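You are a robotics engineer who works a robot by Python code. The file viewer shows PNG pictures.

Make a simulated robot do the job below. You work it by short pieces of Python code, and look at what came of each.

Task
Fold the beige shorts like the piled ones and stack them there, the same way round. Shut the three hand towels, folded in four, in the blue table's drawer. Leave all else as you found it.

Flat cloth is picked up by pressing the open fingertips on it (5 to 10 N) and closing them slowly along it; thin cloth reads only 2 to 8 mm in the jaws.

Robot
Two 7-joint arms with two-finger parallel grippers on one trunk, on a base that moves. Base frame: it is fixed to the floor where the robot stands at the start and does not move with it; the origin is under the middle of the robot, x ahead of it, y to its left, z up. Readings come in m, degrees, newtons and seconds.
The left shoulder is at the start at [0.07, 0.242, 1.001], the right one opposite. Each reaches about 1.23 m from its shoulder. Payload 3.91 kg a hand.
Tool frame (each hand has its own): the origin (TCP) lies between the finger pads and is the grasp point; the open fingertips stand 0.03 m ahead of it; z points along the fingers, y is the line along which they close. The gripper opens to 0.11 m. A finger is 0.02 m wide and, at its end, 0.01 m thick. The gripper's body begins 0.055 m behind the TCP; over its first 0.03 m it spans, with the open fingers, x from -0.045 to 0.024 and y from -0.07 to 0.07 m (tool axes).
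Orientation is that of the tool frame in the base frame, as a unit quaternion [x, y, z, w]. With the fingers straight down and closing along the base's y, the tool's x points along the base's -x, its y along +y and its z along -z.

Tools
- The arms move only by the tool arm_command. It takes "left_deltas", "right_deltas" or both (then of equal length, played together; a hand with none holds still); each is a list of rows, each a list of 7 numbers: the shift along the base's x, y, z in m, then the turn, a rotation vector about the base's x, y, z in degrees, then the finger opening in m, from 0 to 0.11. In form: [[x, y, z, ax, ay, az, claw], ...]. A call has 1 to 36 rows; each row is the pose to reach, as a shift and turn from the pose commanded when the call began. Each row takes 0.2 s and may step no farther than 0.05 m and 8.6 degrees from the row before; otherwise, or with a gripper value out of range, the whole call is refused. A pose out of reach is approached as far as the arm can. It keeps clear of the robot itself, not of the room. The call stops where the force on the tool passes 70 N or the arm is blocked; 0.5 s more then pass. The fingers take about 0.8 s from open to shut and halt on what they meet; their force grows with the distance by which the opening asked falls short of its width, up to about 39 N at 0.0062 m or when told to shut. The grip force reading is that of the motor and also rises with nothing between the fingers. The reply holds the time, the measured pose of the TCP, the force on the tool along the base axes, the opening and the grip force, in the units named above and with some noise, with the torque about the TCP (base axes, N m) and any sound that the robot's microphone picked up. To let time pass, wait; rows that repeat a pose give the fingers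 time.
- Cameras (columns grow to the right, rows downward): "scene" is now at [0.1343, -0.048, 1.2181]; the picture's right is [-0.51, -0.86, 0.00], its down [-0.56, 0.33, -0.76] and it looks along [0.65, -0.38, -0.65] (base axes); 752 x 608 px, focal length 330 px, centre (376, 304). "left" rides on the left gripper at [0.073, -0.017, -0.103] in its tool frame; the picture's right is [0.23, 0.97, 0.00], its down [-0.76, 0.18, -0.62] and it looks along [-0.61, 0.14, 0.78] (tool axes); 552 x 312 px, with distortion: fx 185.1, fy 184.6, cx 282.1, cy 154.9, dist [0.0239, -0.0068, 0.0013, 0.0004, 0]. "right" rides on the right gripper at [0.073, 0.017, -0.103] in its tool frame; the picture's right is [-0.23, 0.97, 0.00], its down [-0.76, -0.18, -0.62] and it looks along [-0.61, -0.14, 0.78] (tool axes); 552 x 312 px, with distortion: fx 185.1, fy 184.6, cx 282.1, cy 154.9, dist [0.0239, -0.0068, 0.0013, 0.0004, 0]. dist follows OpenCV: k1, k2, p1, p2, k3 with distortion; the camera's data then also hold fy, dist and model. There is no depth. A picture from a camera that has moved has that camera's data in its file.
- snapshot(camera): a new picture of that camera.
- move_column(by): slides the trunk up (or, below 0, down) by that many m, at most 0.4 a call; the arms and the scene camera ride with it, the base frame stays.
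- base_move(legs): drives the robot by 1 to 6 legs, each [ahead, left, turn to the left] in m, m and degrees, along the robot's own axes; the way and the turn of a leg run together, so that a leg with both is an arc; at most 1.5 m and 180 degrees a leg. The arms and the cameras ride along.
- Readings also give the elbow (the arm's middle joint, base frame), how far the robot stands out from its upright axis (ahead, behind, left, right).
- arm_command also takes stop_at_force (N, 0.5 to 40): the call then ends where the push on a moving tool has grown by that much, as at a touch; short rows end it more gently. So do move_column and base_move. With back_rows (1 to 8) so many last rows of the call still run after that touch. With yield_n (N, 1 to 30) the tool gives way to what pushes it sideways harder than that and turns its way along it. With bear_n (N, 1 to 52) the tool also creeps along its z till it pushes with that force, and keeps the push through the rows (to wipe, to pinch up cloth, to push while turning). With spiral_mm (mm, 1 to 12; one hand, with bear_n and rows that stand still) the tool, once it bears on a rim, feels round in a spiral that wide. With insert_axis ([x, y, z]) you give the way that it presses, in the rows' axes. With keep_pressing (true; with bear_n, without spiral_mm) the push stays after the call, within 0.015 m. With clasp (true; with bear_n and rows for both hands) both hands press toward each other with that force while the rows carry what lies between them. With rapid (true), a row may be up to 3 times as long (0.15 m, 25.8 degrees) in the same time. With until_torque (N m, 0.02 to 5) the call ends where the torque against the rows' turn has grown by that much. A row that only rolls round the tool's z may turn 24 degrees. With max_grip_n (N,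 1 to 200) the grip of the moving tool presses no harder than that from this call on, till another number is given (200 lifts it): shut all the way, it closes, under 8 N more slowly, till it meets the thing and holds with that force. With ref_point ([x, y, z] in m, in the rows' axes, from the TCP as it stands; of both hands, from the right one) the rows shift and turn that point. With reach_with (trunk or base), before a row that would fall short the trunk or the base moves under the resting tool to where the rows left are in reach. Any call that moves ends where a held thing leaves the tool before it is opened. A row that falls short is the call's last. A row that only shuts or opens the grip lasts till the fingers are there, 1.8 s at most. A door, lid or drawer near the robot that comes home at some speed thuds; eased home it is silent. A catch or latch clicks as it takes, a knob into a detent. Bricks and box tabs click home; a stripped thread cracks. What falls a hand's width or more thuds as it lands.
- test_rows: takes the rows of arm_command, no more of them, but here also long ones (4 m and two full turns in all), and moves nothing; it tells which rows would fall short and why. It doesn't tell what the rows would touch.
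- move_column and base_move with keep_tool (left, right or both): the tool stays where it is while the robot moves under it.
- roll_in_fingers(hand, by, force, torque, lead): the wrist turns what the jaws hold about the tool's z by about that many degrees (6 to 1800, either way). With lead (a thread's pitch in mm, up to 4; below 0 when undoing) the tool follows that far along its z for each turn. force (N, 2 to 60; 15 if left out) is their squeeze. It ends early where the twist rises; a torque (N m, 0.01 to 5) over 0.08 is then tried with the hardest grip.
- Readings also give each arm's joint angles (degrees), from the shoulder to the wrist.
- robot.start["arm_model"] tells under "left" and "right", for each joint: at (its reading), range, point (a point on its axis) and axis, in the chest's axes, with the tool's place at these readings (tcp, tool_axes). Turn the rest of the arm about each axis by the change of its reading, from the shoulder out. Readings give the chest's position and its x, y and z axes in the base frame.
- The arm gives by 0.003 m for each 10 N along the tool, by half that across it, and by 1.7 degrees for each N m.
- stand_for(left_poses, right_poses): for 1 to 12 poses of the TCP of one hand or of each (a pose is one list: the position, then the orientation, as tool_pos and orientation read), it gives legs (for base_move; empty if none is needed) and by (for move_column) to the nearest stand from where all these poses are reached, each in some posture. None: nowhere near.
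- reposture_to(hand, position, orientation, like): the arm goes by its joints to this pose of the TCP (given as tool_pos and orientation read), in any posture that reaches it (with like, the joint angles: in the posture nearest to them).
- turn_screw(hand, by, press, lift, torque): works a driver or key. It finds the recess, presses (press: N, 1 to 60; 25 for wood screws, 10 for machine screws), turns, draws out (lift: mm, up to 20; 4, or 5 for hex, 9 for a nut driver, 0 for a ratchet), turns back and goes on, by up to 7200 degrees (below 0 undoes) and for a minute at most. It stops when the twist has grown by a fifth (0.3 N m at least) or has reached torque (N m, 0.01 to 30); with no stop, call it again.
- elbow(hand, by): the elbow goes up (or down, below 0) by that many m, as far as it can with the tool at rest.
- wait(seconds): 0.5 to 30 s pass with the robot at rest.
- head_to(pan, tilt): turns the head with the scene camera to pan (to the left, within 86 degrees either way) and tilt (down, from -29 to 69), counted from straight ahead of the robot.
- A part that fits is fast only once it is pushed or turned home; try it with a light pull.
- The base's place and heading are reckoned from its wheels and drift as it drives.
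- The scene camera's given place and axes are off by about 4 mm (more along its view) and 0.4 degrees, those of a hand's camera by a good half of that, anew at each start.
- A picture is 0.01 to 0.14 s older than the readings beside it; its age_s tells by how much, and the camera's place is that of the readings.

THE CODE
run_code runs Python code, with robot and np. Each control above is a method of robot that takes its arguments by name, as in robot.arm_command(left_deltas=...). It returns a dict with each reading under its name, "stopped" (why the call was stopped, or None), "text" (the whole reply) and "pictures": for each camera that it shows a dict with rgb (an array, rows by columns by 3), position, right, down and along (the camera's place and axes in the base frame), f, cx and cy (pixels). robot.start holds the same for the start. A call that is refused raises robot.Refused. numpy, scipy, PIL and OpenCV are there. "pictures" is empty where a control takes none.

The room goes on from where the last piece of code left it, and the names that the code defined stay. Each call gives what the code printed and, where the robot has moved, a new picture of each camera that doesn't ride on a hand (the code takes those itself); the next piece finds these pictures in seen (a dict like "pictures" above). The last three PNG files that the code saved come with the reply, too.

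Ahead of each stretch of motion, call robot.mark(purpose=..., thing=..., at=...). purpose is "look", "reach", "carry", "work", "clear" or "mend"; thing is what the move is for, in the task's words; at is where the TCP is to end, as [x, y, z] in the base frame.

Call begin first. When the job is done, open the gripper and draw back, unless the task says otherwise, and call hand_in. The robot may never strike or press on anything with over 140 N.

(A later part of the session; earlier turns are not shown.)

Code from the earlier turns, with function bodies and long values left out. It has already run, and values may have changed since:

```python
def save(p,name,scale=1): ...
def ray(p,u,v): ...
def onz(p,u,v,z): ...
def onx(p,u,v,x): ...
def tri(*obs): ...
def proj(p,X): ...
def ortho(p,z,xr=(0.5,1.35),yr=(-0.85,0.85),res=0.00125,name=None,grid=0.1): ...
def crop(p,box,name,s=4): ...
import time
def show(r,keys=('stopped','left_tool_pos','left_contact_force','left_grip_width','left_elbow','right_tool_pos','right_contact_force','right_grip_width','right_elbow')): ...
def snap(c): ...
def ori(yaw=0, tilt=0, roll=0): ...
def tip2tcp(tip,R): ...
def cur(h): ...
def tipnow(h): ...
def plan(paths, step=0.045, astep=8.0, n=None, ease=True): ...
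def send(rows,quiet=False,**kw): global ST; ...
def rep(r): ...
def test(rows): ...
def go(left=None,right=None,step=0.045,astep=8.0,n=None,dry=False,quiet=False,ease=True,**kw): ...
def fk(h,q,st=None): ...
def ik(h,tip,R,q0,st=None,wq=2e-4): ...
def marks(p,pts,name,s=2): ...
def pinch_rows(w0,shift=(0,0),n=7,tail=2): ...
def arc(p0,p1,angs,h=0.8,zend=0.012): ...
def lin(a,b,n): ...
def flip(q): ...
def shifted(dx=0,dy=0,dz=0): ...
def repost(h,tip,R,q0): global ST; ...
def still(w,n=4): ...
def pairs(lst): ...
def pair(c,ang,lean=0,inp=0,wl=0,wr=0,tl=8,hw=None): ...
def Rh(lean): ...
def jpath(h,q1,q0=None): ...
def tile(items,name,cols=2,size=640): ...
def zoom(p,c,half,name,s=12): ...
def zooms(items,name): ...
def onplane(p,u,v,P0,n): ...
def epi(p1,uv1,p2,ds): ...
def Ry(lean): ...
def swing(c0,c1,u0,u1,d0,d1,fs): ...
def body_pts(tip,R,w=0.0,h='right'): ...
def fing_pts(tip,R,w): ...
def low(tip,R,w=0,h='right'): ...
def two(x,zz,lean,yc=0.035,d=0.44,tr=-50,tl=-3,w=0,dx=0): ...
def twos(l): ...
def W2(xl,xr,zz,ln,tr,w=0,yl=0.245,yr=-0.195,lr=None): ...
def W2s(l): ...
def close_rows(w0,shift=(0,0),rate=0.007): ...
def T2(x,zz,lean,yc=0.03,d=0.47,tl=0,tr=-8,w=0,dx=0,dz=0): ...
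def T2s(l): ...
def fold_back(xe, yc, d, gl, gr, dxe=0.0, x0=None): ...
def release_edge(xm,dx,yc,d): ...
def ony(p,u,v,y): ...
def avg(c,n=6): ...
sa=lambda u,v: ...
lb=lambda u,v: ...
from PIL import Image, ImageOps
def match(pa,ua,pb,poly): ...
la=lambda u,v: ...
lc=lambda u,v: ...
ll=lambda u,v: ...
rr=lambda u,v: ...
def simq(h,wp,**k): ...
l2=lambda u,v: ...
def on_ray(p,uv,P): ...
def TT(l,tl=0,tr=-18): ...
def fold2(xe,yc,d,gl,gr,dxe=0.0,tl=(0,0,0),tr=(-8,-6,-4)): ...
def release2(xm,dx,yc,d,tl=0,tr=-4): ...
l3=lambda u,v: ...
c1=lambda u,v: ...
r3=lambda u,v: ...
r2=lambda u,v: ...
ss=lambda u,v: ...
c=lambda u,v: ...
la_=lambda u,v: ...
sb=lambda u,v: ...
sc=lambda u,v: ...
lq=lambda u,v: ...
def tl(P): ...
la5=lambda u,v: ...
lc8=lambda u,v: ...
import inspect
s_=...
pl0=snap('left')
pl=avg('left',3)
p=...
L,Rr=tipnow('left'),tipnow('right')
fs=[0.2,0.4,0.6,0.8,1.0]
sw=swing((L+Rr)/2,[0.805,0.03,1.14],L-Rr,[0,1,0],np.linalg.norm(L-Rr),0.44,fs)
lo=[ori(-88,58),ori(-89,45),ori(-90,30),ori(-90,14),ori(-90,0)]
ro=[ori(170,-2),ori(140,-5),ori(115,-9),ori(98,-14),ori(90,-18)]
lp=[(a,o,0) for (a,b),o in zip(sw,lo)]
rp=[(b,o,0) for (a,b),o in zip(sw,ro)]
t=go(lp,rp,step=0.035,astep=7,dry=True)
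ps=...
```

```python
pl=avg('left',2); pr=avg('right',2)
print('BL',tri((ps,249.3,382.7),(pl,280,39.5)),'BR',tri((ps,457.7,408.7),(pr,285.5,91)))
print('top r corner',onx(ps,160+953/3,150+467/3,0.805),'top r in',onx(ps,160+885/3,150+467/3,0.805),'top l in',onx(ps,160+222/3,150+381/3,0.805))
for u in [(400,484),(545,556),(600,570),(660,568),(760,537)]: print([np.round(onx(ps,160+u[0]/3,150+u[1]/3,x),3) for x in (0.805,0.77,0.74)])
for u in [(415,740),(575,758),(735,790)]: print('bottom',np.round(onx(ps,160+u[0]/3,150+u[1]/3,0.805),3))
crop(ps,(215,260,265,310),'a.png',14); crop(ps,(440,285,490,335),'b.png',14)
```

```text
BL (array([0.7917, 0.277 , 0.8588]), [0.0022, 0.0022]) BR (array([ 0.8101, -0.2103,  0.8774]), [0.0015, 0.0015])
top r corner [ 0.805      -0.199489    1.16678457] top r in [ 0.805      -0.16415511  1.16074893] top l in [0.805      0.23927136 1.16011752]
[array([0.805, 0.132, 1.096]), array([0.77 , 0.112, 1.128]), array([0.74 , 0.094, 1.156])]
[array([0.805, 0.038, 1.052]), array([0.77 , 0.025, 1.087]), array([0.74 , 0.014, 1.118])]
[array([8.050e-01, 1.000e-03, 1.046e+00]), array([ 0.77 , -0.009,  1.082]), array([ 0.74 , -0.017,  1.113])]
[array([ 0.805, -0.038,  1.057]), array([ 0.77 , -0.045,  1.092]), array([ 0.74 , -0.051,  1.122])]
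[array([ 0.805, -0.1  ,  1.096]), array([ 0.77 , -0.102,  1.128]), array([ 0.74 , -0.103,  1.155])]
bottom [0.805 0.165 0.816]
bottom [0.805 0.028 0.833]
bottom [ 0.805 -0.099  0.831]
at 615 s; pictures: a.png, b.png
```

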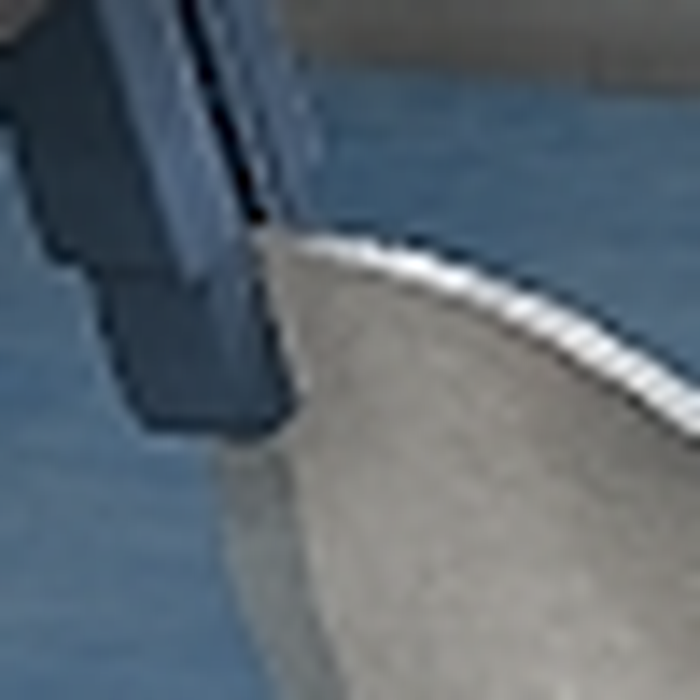

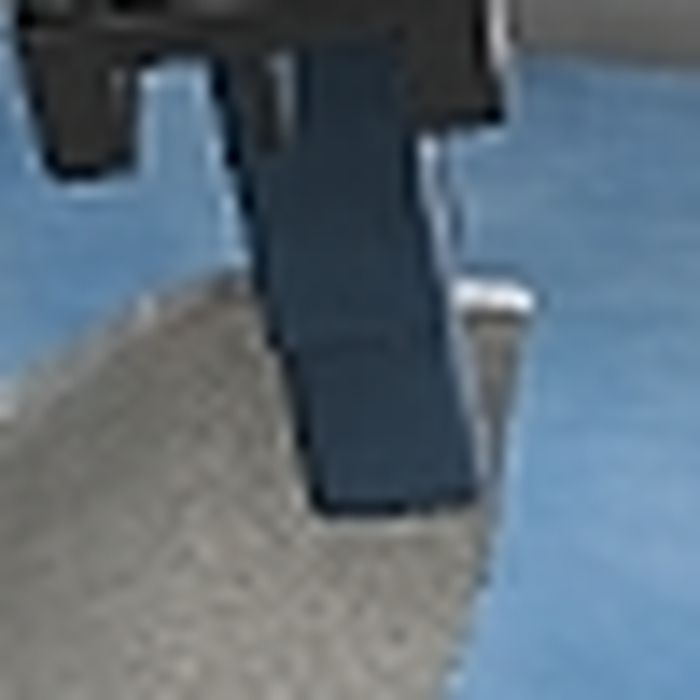

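```python
yc=0.03; d=0.468
pp=TT([(0.815,1.098,0),(0.85,1.066,-3),(0.918,1.03,-5),(0.99,0.977,-5),(1.06,0.932,0)],tl=0,tr=-15)
t=go(*pp,step=0.025,dry=True); print(t['text'][:200])
if 'every row' in t['text']:
    robot.mark(purpose='work',thing='hand towels',at=[1.06,0.264,0.932])
    r=go(*pp,step=0.025)
    ps=avg('scene',3); crop(ps,(190,190,560,440),'s.png',3)
    ortho(ps,0.803,(0.75,1.15),(-0.3,0.35),0.0007,'o.png',0.05)
```

```text
14 rows
TEST every row is in reach
every row is in reach
t618.6 stop=None
  l tip [1.061, 0.2639, 0.931] F [-0.5, 0.2, -0.5] w 0.0029 g 39 el [0.626, 0.514, 1.257]
  r tip [1.0609, -0.2029, 0.9308] F [-0.6, 0.1, 0.2] w 0.0029 g 39 el [0.802, -0.522, 1.38]
   ["left joints allow a turn about the tool's z of: [110.0, -220.0]", "right joints allow a turn about the tool's z of: [200.0, -140.0]"]
at 619 s; pictures: scene, s.png, o.png
```

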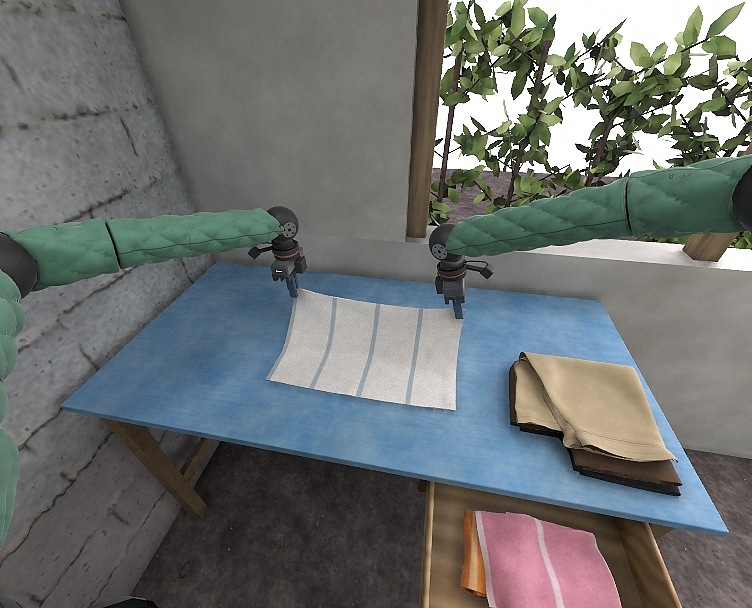

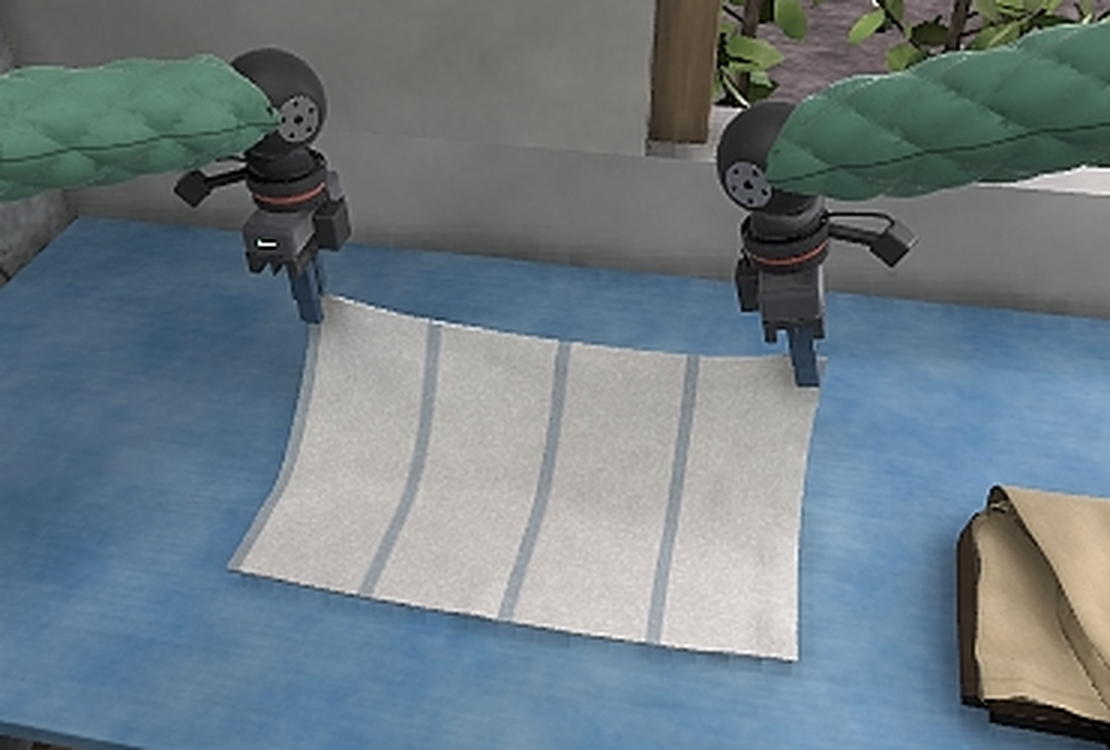

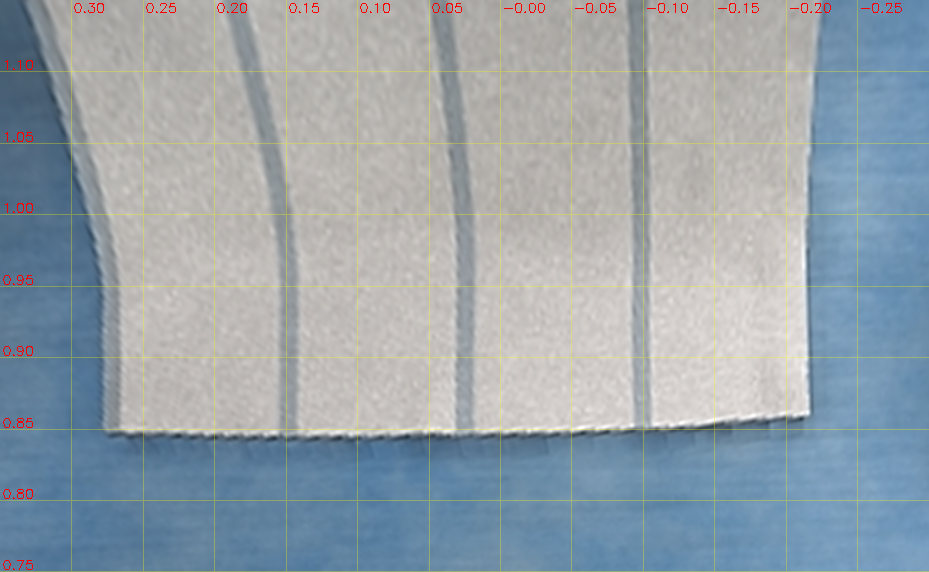

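```python
pp,xm,dx=fold2(0.852,yc,d,0.020,0.025,-0.0045,tl=(0,0,0),tr=(-14,-12,-10))
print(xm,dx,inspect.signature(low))
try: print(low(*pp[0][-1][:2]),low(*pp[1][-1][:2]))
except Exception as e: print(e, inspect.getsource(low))
t=go(*pp,step=0.022,dry=True); print(t['text'][:200])
if 'every row' in t['text']:
    robot.mark(purpose='work',thing='hand towels',at=[round(xm,3),0.264,0.826])
    r=go(*pp,step=0.022)
    ps=avg('scene',3); crop(ps,(190,240,560,460),'s.png',3); save(snap('left'),'l.png',2); save(snap('right'),'r.png',2)
```

```text
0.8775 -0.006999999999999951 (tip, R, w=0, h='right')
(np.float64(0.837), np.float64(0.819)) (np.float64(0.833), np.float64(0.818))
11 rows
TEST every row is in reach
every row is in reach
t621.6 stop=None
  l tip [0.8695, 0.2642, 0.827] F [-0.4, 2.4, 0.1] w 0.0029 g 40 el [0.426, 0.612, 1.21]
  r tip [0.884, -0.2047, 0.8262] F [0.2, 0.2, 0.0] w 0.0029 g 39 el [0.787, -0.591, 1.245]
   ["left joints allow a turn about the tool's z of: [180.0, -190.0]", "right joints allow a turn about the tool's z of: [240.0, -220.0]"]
at 622 s; pictures: scene, s.png, l.png, r.png
```

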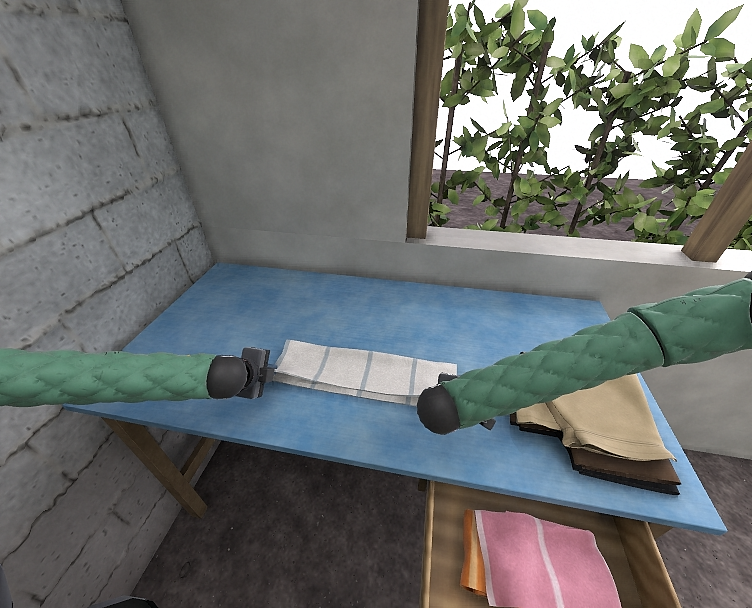

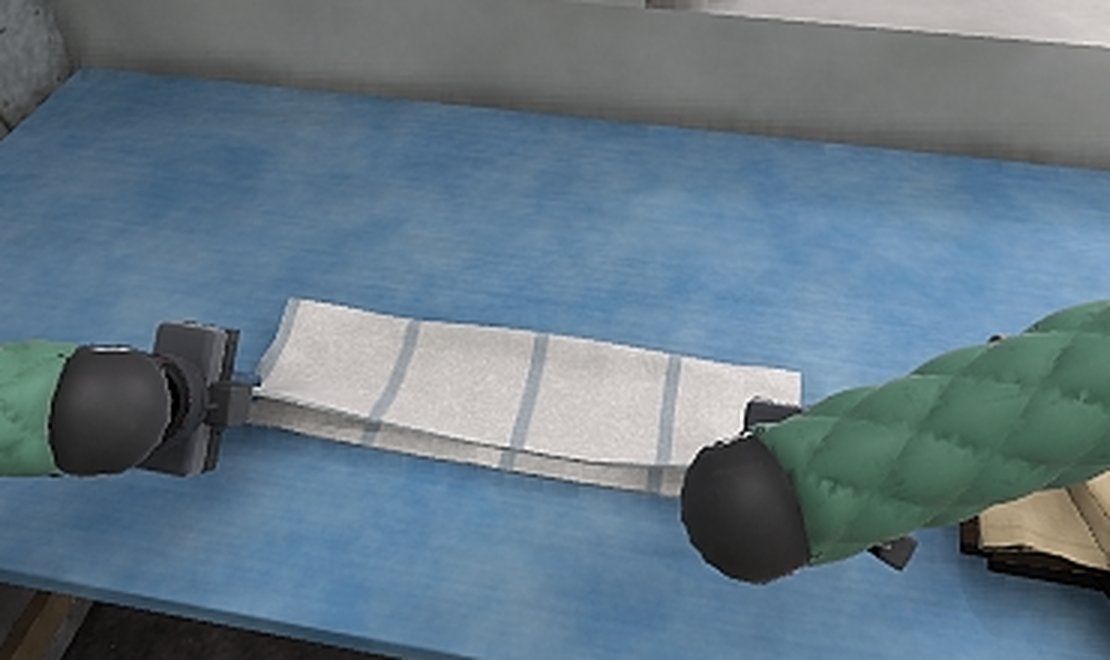

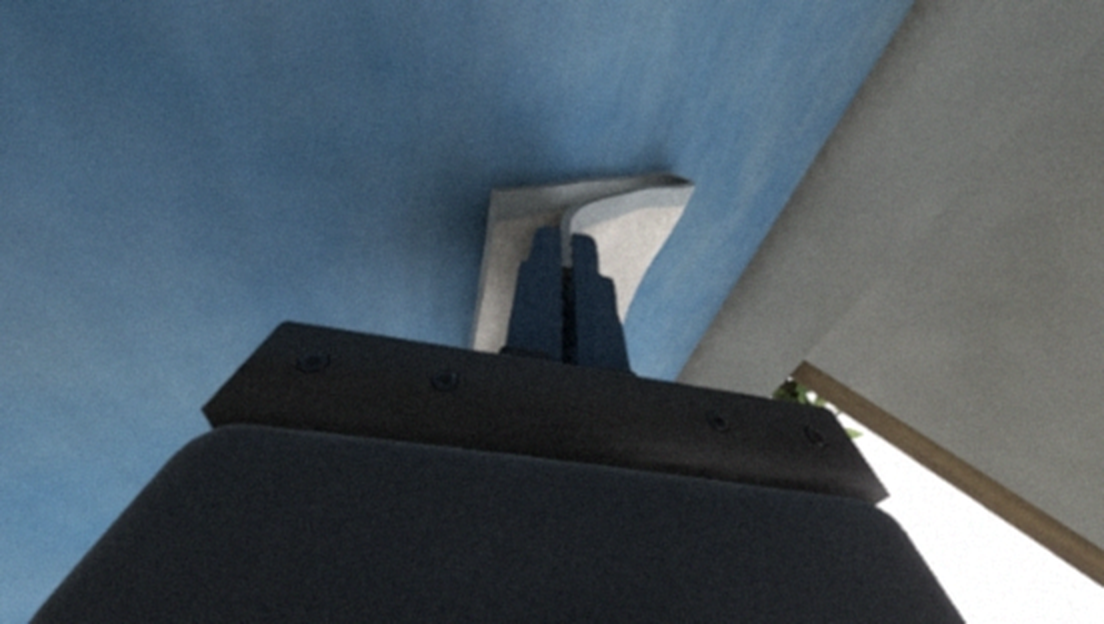

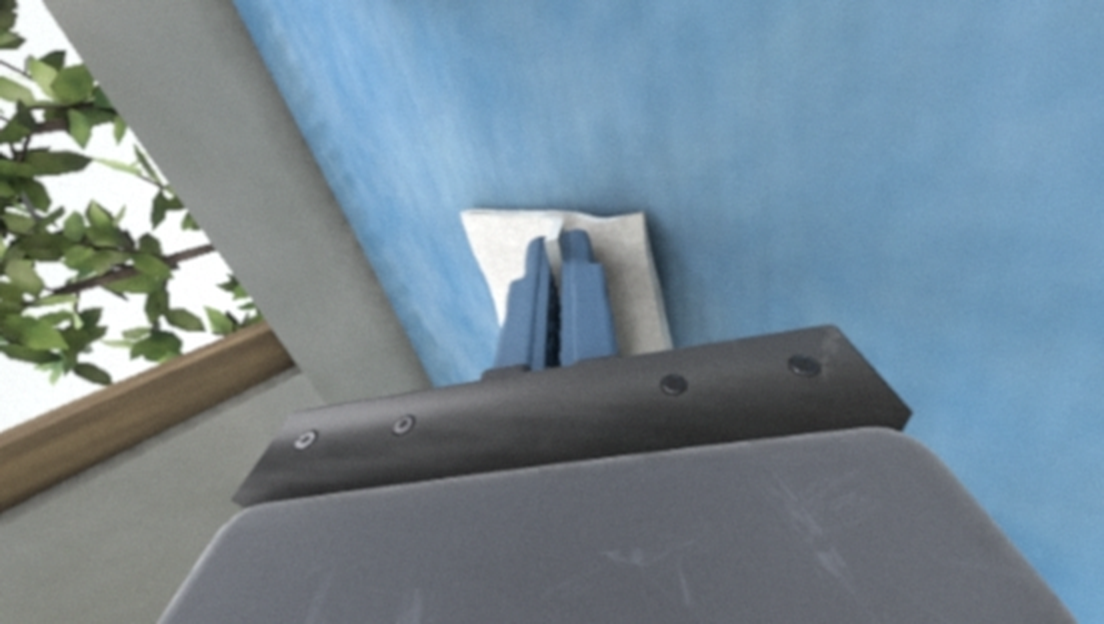

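```python
r=release2(xm,dx,yc,d,0,-10)
ps=avg('scene',3); crop(ps,(230,280,520,440),'s.png',4); pl=avg('left',2); save(pl,'l.png',2)
ortho(ps,0.806,(0.78,1.08),(-0.27,0.33),0.0006,'o.png',0.05)
```

```text
14 rows
TEST every row is in reach
every row is in reach
t626.8 stop=None
  l tip [0.8999, 0.0603, 0.9204] F [-0.4, 0.1, -0.1] w 0.0899 g 0 el [0.64, 0.492, 1.193]
  r tip [0.9503, -0.3601, 1.06] F [-0.2, 0.2, 0.6] w 0.0389 g 0 el [0.635, -0.799, 1.355]
   ["left joints allow a turn about the tool's z of: [230.0, -110.0]", "right joints allow a turn about the tool's z of: [150.0, -180.0]"]
at 627 s; pictures: scene, s.png, l.png, o.png
```

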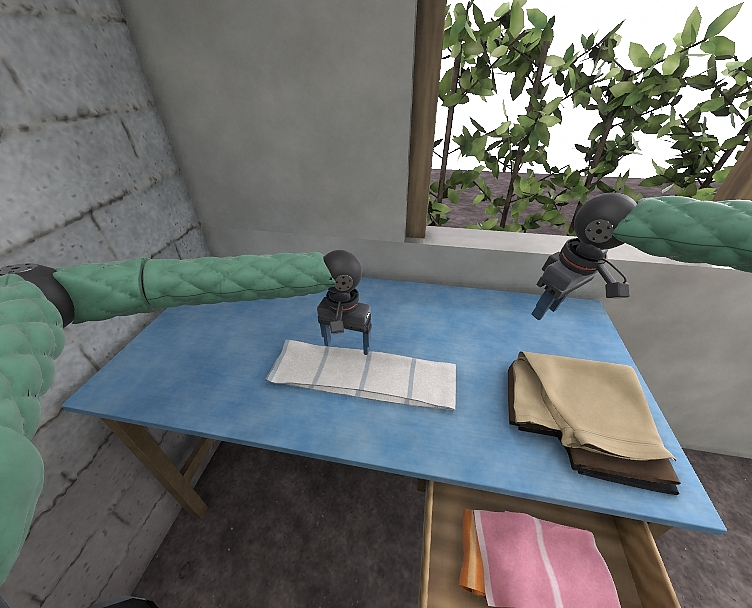

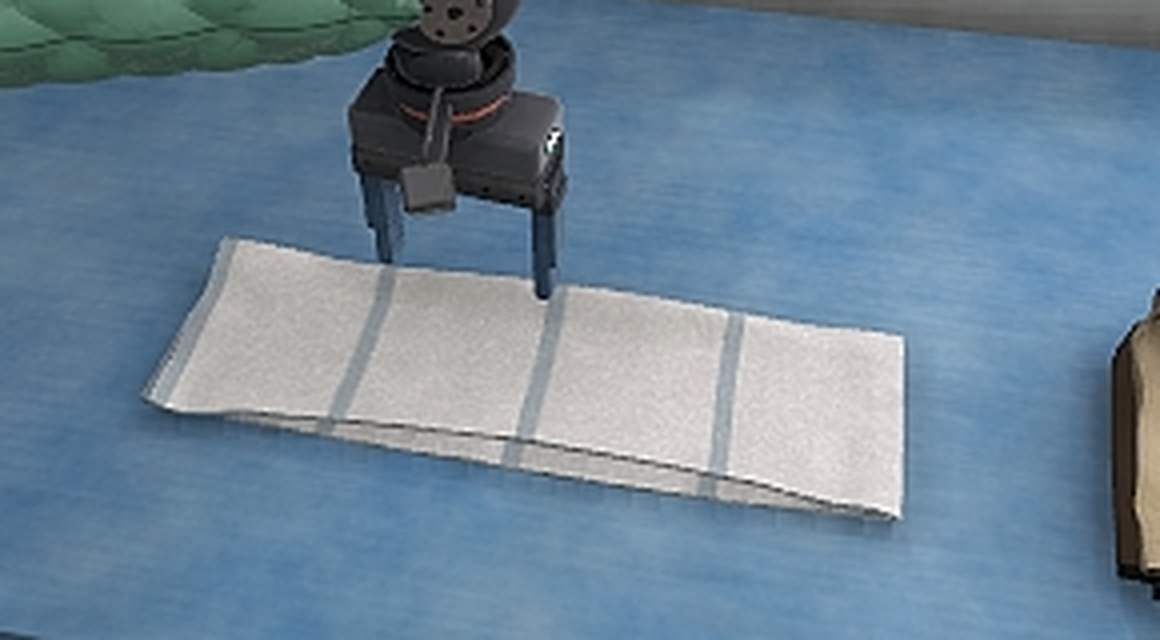

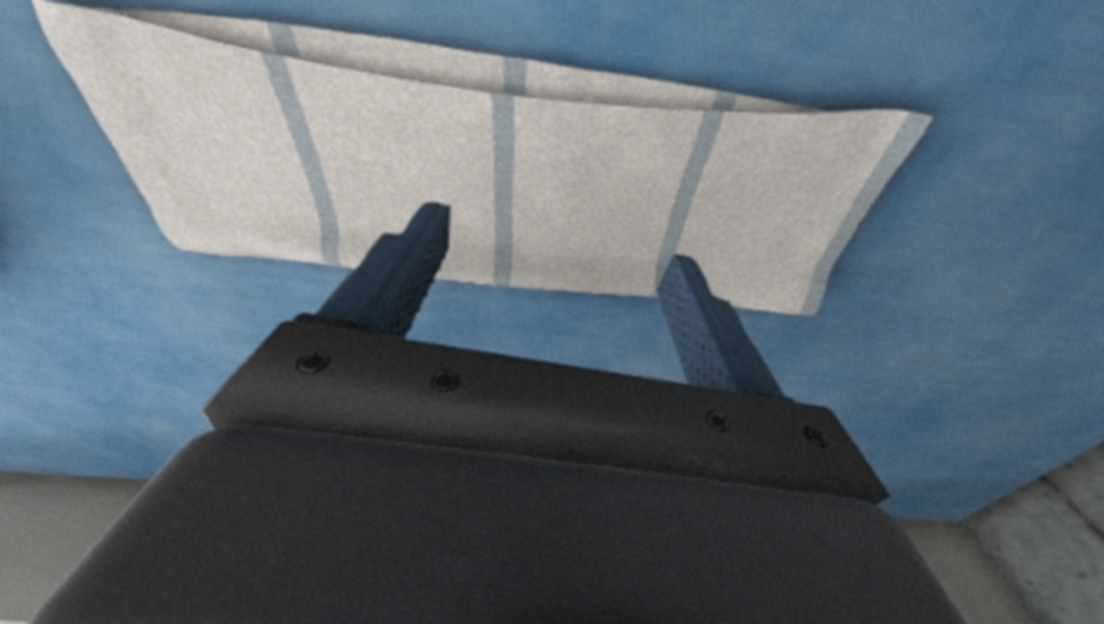

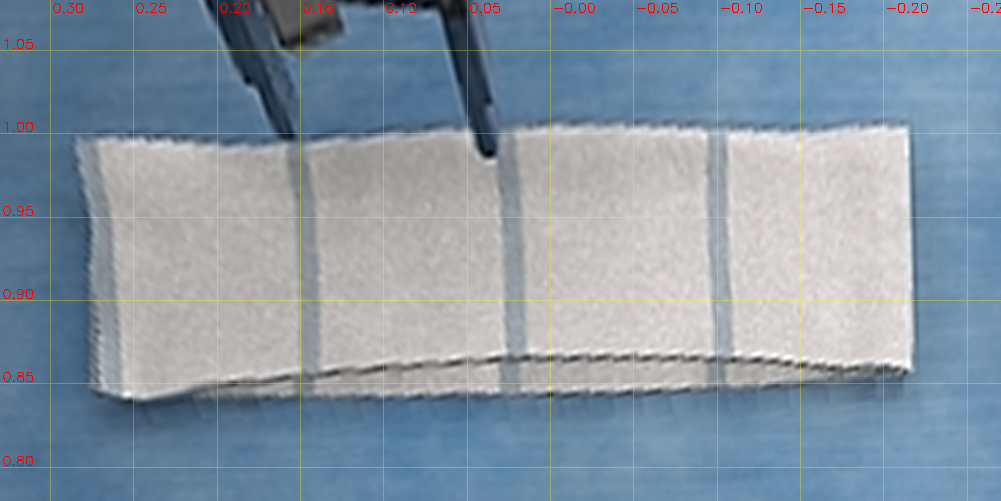

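```python
robot.mark(purpose='reach',thing='hand towels',at=[0.922,0.0285,0.805])
r=go([([0.918,0.032,0.86],ori(0,0),0.09),([0.922,0.0285,0.812],ori(0,0),0.09)],step=0.035)
r=send({'left':still(0.09,4)},bear_n=9)
robot.mark(purpose='work',thing='hand towels',at=[0.925,0.0285,0.803])
r=send({'left':close_rows(0.09,(0.003,0),0.007)},bear_n=9)
ps=avg('scene',3); crop(ps,(230,280,520,440),'s.png',4); pl=avg('left',2); save(pl,'l.png',2)
```

```text
t628.3 stop=None
  l tip [0.9214, 0.0285, 0.8116] F [-0.5, 0.3, -0.4] w 0.0899 g 0 el [0.666, 0.453, 1.142]
  r tip [0.9503, -0.3599, 1.0593] F [0.0, 0.2, 0.3] w 0.0389 g 0 el [0.635, -0.798, 1.355]
   ["left joints allow a turn about the tool's z of: [240.0, -110.0]"]
t629.2 stop=None
  l tip [0.9221, 0.0287, 0.8063] F [-1.1, 0.6, 8.2] w 0.0899 g 0 el [0.665, 0.451, 1.139]
  r tip [0.9501, -0.3601, 1.0594] F [0.0, 0.4, 0.2] w 0.0389 g 0 el [0.635, -0.798, 1.355]
   ["left joints allow a turn about the tool's z of: [240.0, -110.0]"]
t635.0 stop=None
  l tip [0.9251, 0.028, 0.8061] F [-2.8, -0.1, 8.7] w 0.0088 g 25 el [0.667, 0.45, 1.138]
  r tip [0.9504, -0.3601, 1.0594] F [0.1, 0.4, 0.2] w 0.0389 g 0 el [0.635, -0.798, 1.355]
   ["left joints allow a turn about the tool's z of: [240.0, -110.0]"]
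at 635 s; pictures: scene, s.png, l.png
```

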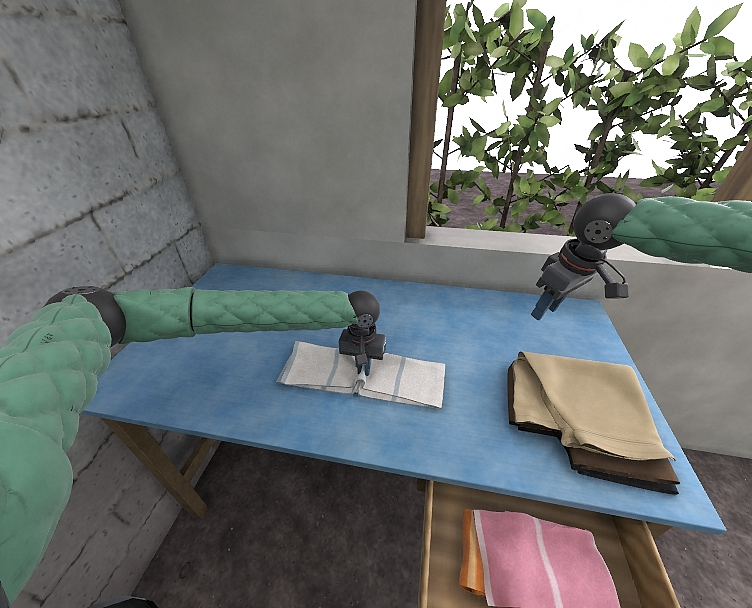

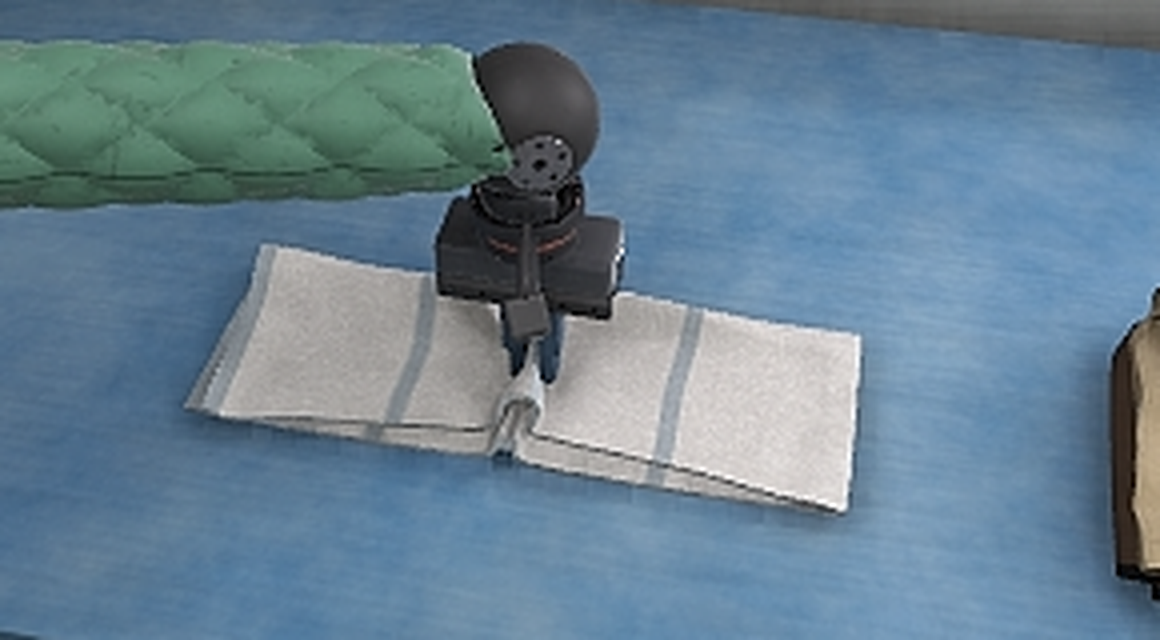

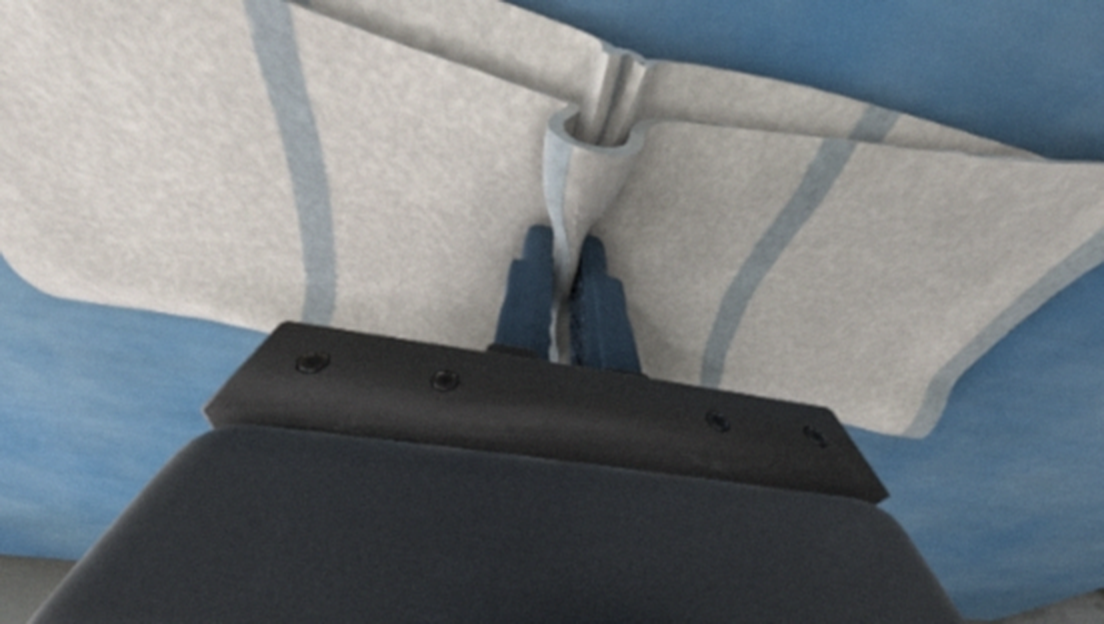

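```python
robot.mark(purpose='carry',thing='hand towels',at=[0.925,0.028,1.055])
r=go([([0.925,0.028,0.875],ori(0,0),0)],step=0.018)
ps=avg('scene',2); crop(ps,(260,270,480,430),'s.png',5); pl=avg('left',2); save(pl,'l.png',2); pr=avg('right',2); save(pr,'r.png',2)
```

```text
t636.2 stop=None
  l tip [0.9245, 0.0284, 0.8712] F [-0.2, 0.5, -0.8] w 0.0086 g 24 el [0.668, 0.459, 1.167]
  r tip [0.9506, -0.36, 1.0593] F [-0.1, 0.0, 0.5] w 0.0389 g 0 el [0.635, -0.798, 1.355]
   ["left joints allow a turn about the tool's z of: [230.0, -110.0]"]
at 636 s; pictures: scene, s.png, l.png, r.png
```

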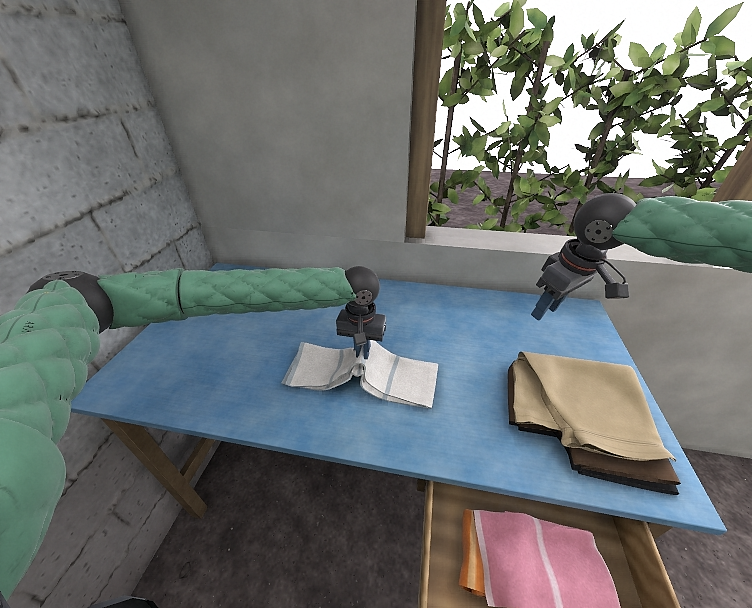

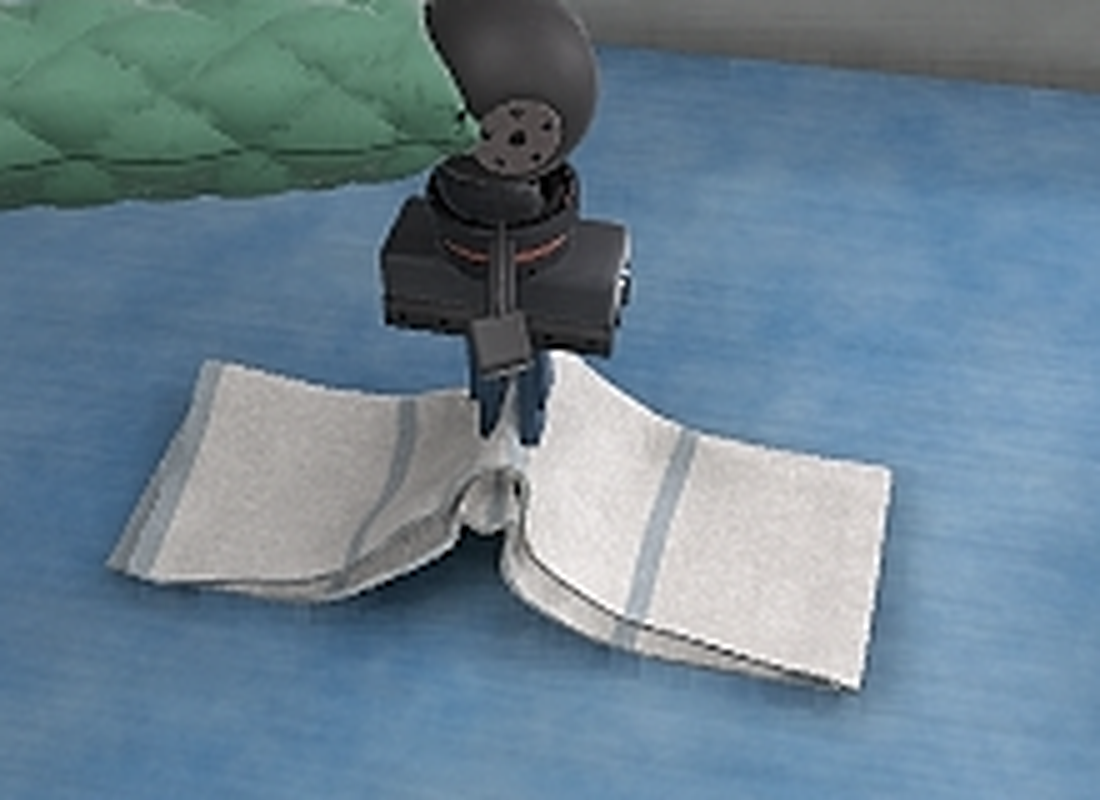

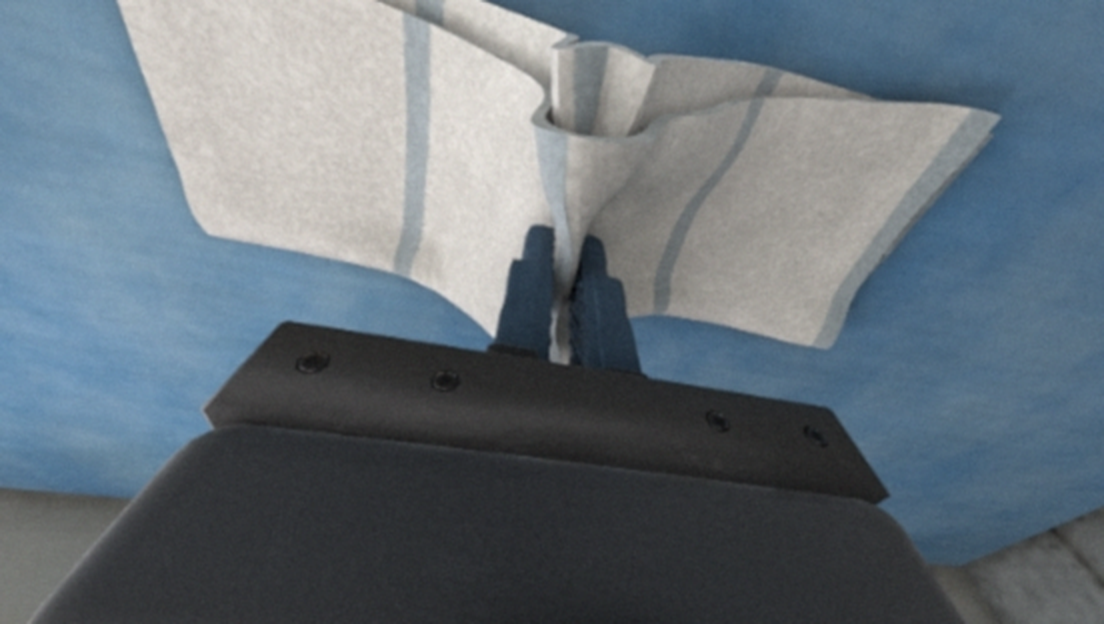

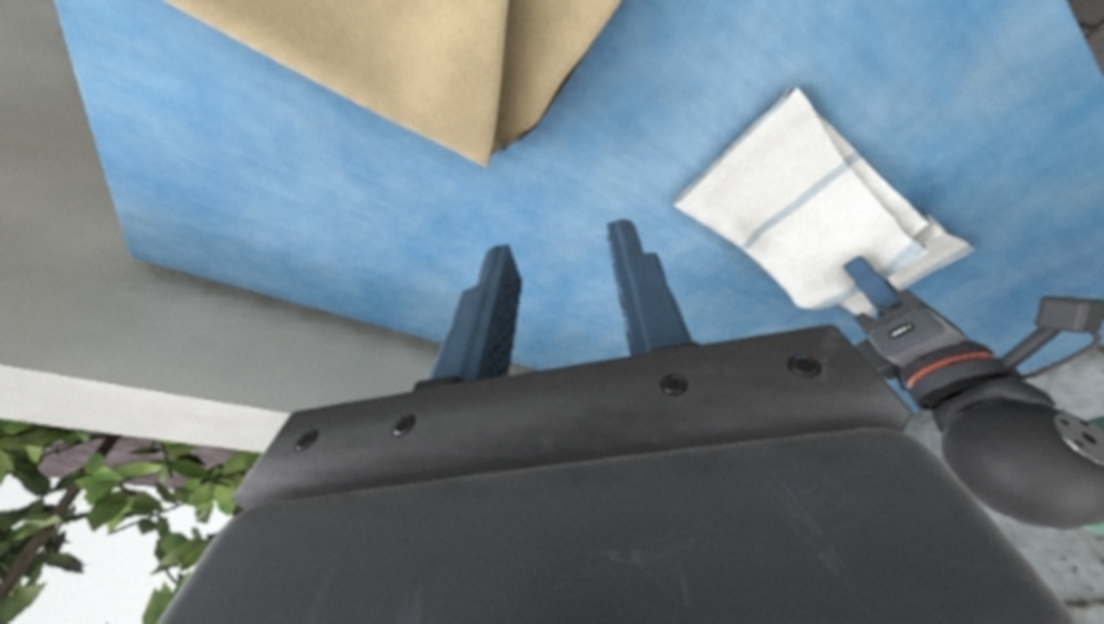

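```python
r=go([([0.925,0.028,1.06],ori(0,0),0)],step=0.03)
time.sleep(1)
ps=avg('scene',2); crop(ps,(290,240,440,400),'s.png',6); pl=avg('left',2); save(pl,'l.png',2); pr=avg('right',2); save(pr,'r.png',2)
```

```text
t638.2 stop=None
  l tip [0.9248, 0.0285, 1.0603] F [-0.1, 0.4, -1.0] w 0.0086 g 24 el [0.674, 0.469, 1.248]
  r tip [0.9502, -0.36, 1.059] F [-0.3, 0.5, 0.3] w 0.0389 g 0 el [0.635, -0.798, 1.355]
   ["left joints allow a turn about the tool's z of: [230.0, -100.0]"]
at 640 s; pictures: scene, s.png, l.png, r.png
```

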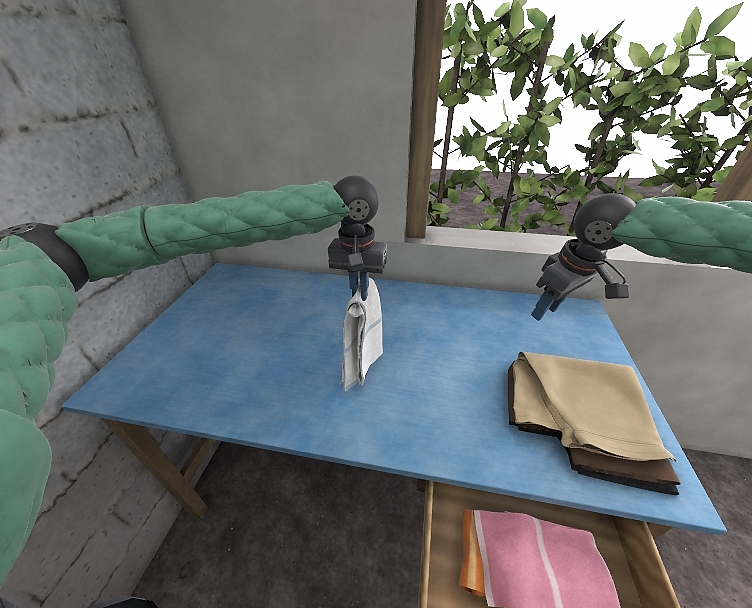

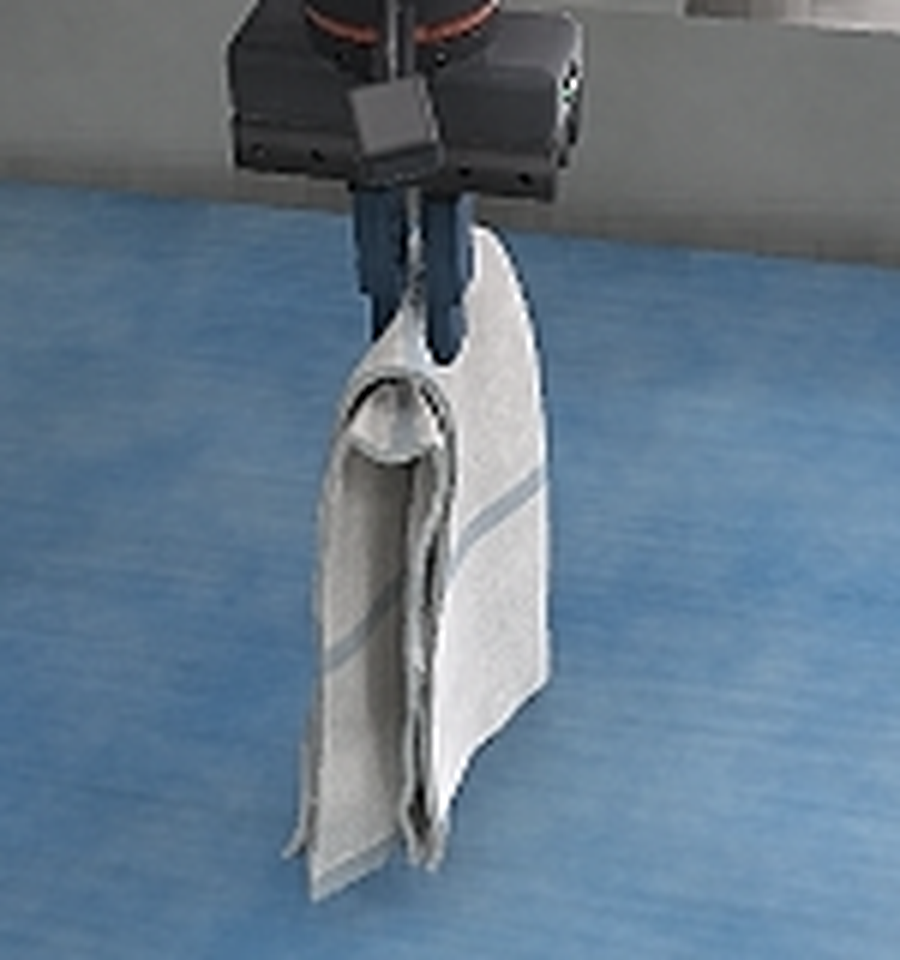

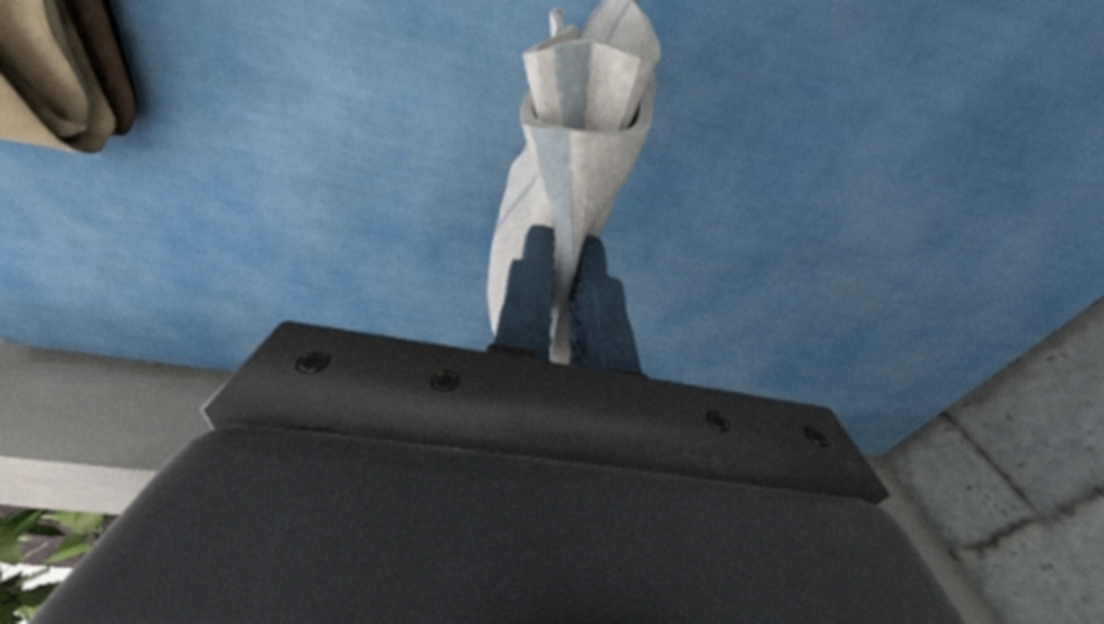

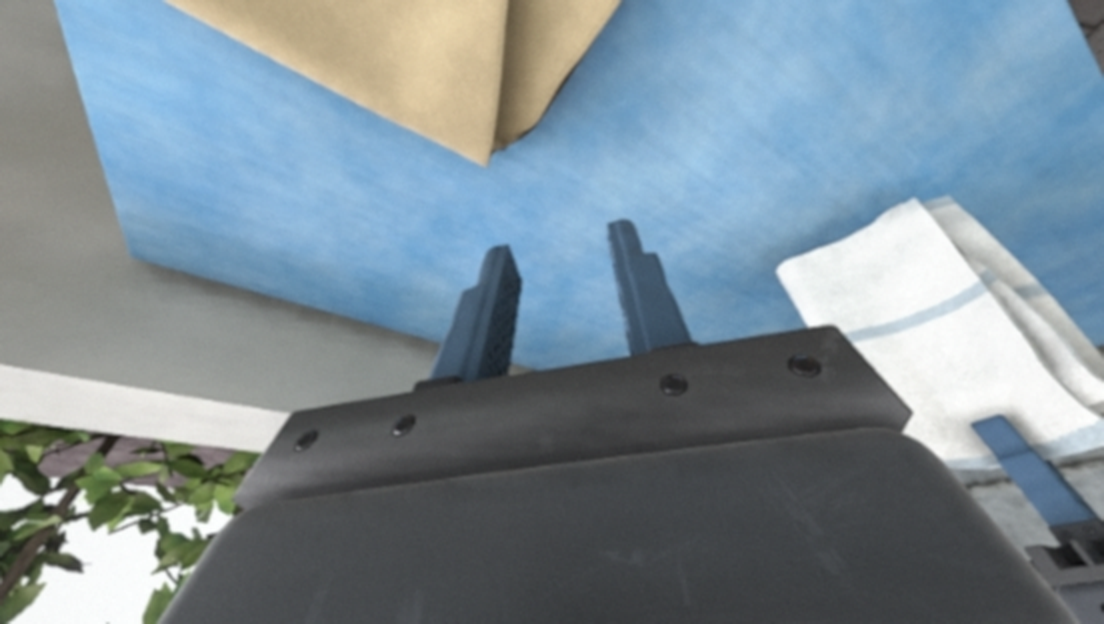

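```python
print('-y outer near',tri((ps,362,385.3),(pr,457.5,99.5)),'-y far',tri((ps,382,353.3),(pr,389,134)),'+y inner near',tri((ps,342.2,390.5),(pr,474,99)))
print('+y outer near',np.round(onx(ps,337.3,382.5,0.865),3),'-y inner near',np.round(onx(ps,358.7,384.7,0.86),3))
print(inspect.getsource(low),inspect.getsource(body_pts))
crop(pr,(370,80,552,250),'r.png',6)
```

```text
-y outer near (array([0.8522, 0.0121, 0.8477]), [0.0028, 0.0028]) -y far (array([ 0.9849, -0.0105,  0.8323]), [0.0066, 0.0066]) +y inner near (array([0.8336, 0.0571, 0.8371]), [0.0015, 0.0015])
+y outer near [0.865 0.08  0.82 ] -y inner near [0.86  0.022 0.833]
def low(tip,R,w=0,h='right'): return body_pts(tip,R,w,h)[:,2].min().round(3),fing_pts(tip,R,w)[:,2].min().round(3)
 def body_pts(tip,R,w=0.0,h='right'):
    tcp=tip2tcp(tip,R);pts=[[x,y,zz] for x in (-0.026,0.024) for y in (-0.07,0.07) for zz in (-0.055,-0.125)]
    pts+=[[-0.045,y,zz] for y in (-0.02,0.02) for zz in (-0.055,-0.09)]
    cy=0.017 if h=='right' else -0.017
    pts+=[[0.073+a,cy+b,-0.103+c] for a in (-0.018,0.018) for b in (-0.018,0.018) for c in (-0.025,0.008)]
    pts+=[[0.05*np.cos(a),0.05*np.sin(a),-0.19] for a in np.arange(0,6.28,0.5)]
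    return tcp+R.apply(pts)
at 640 s; pictures: r.png
```

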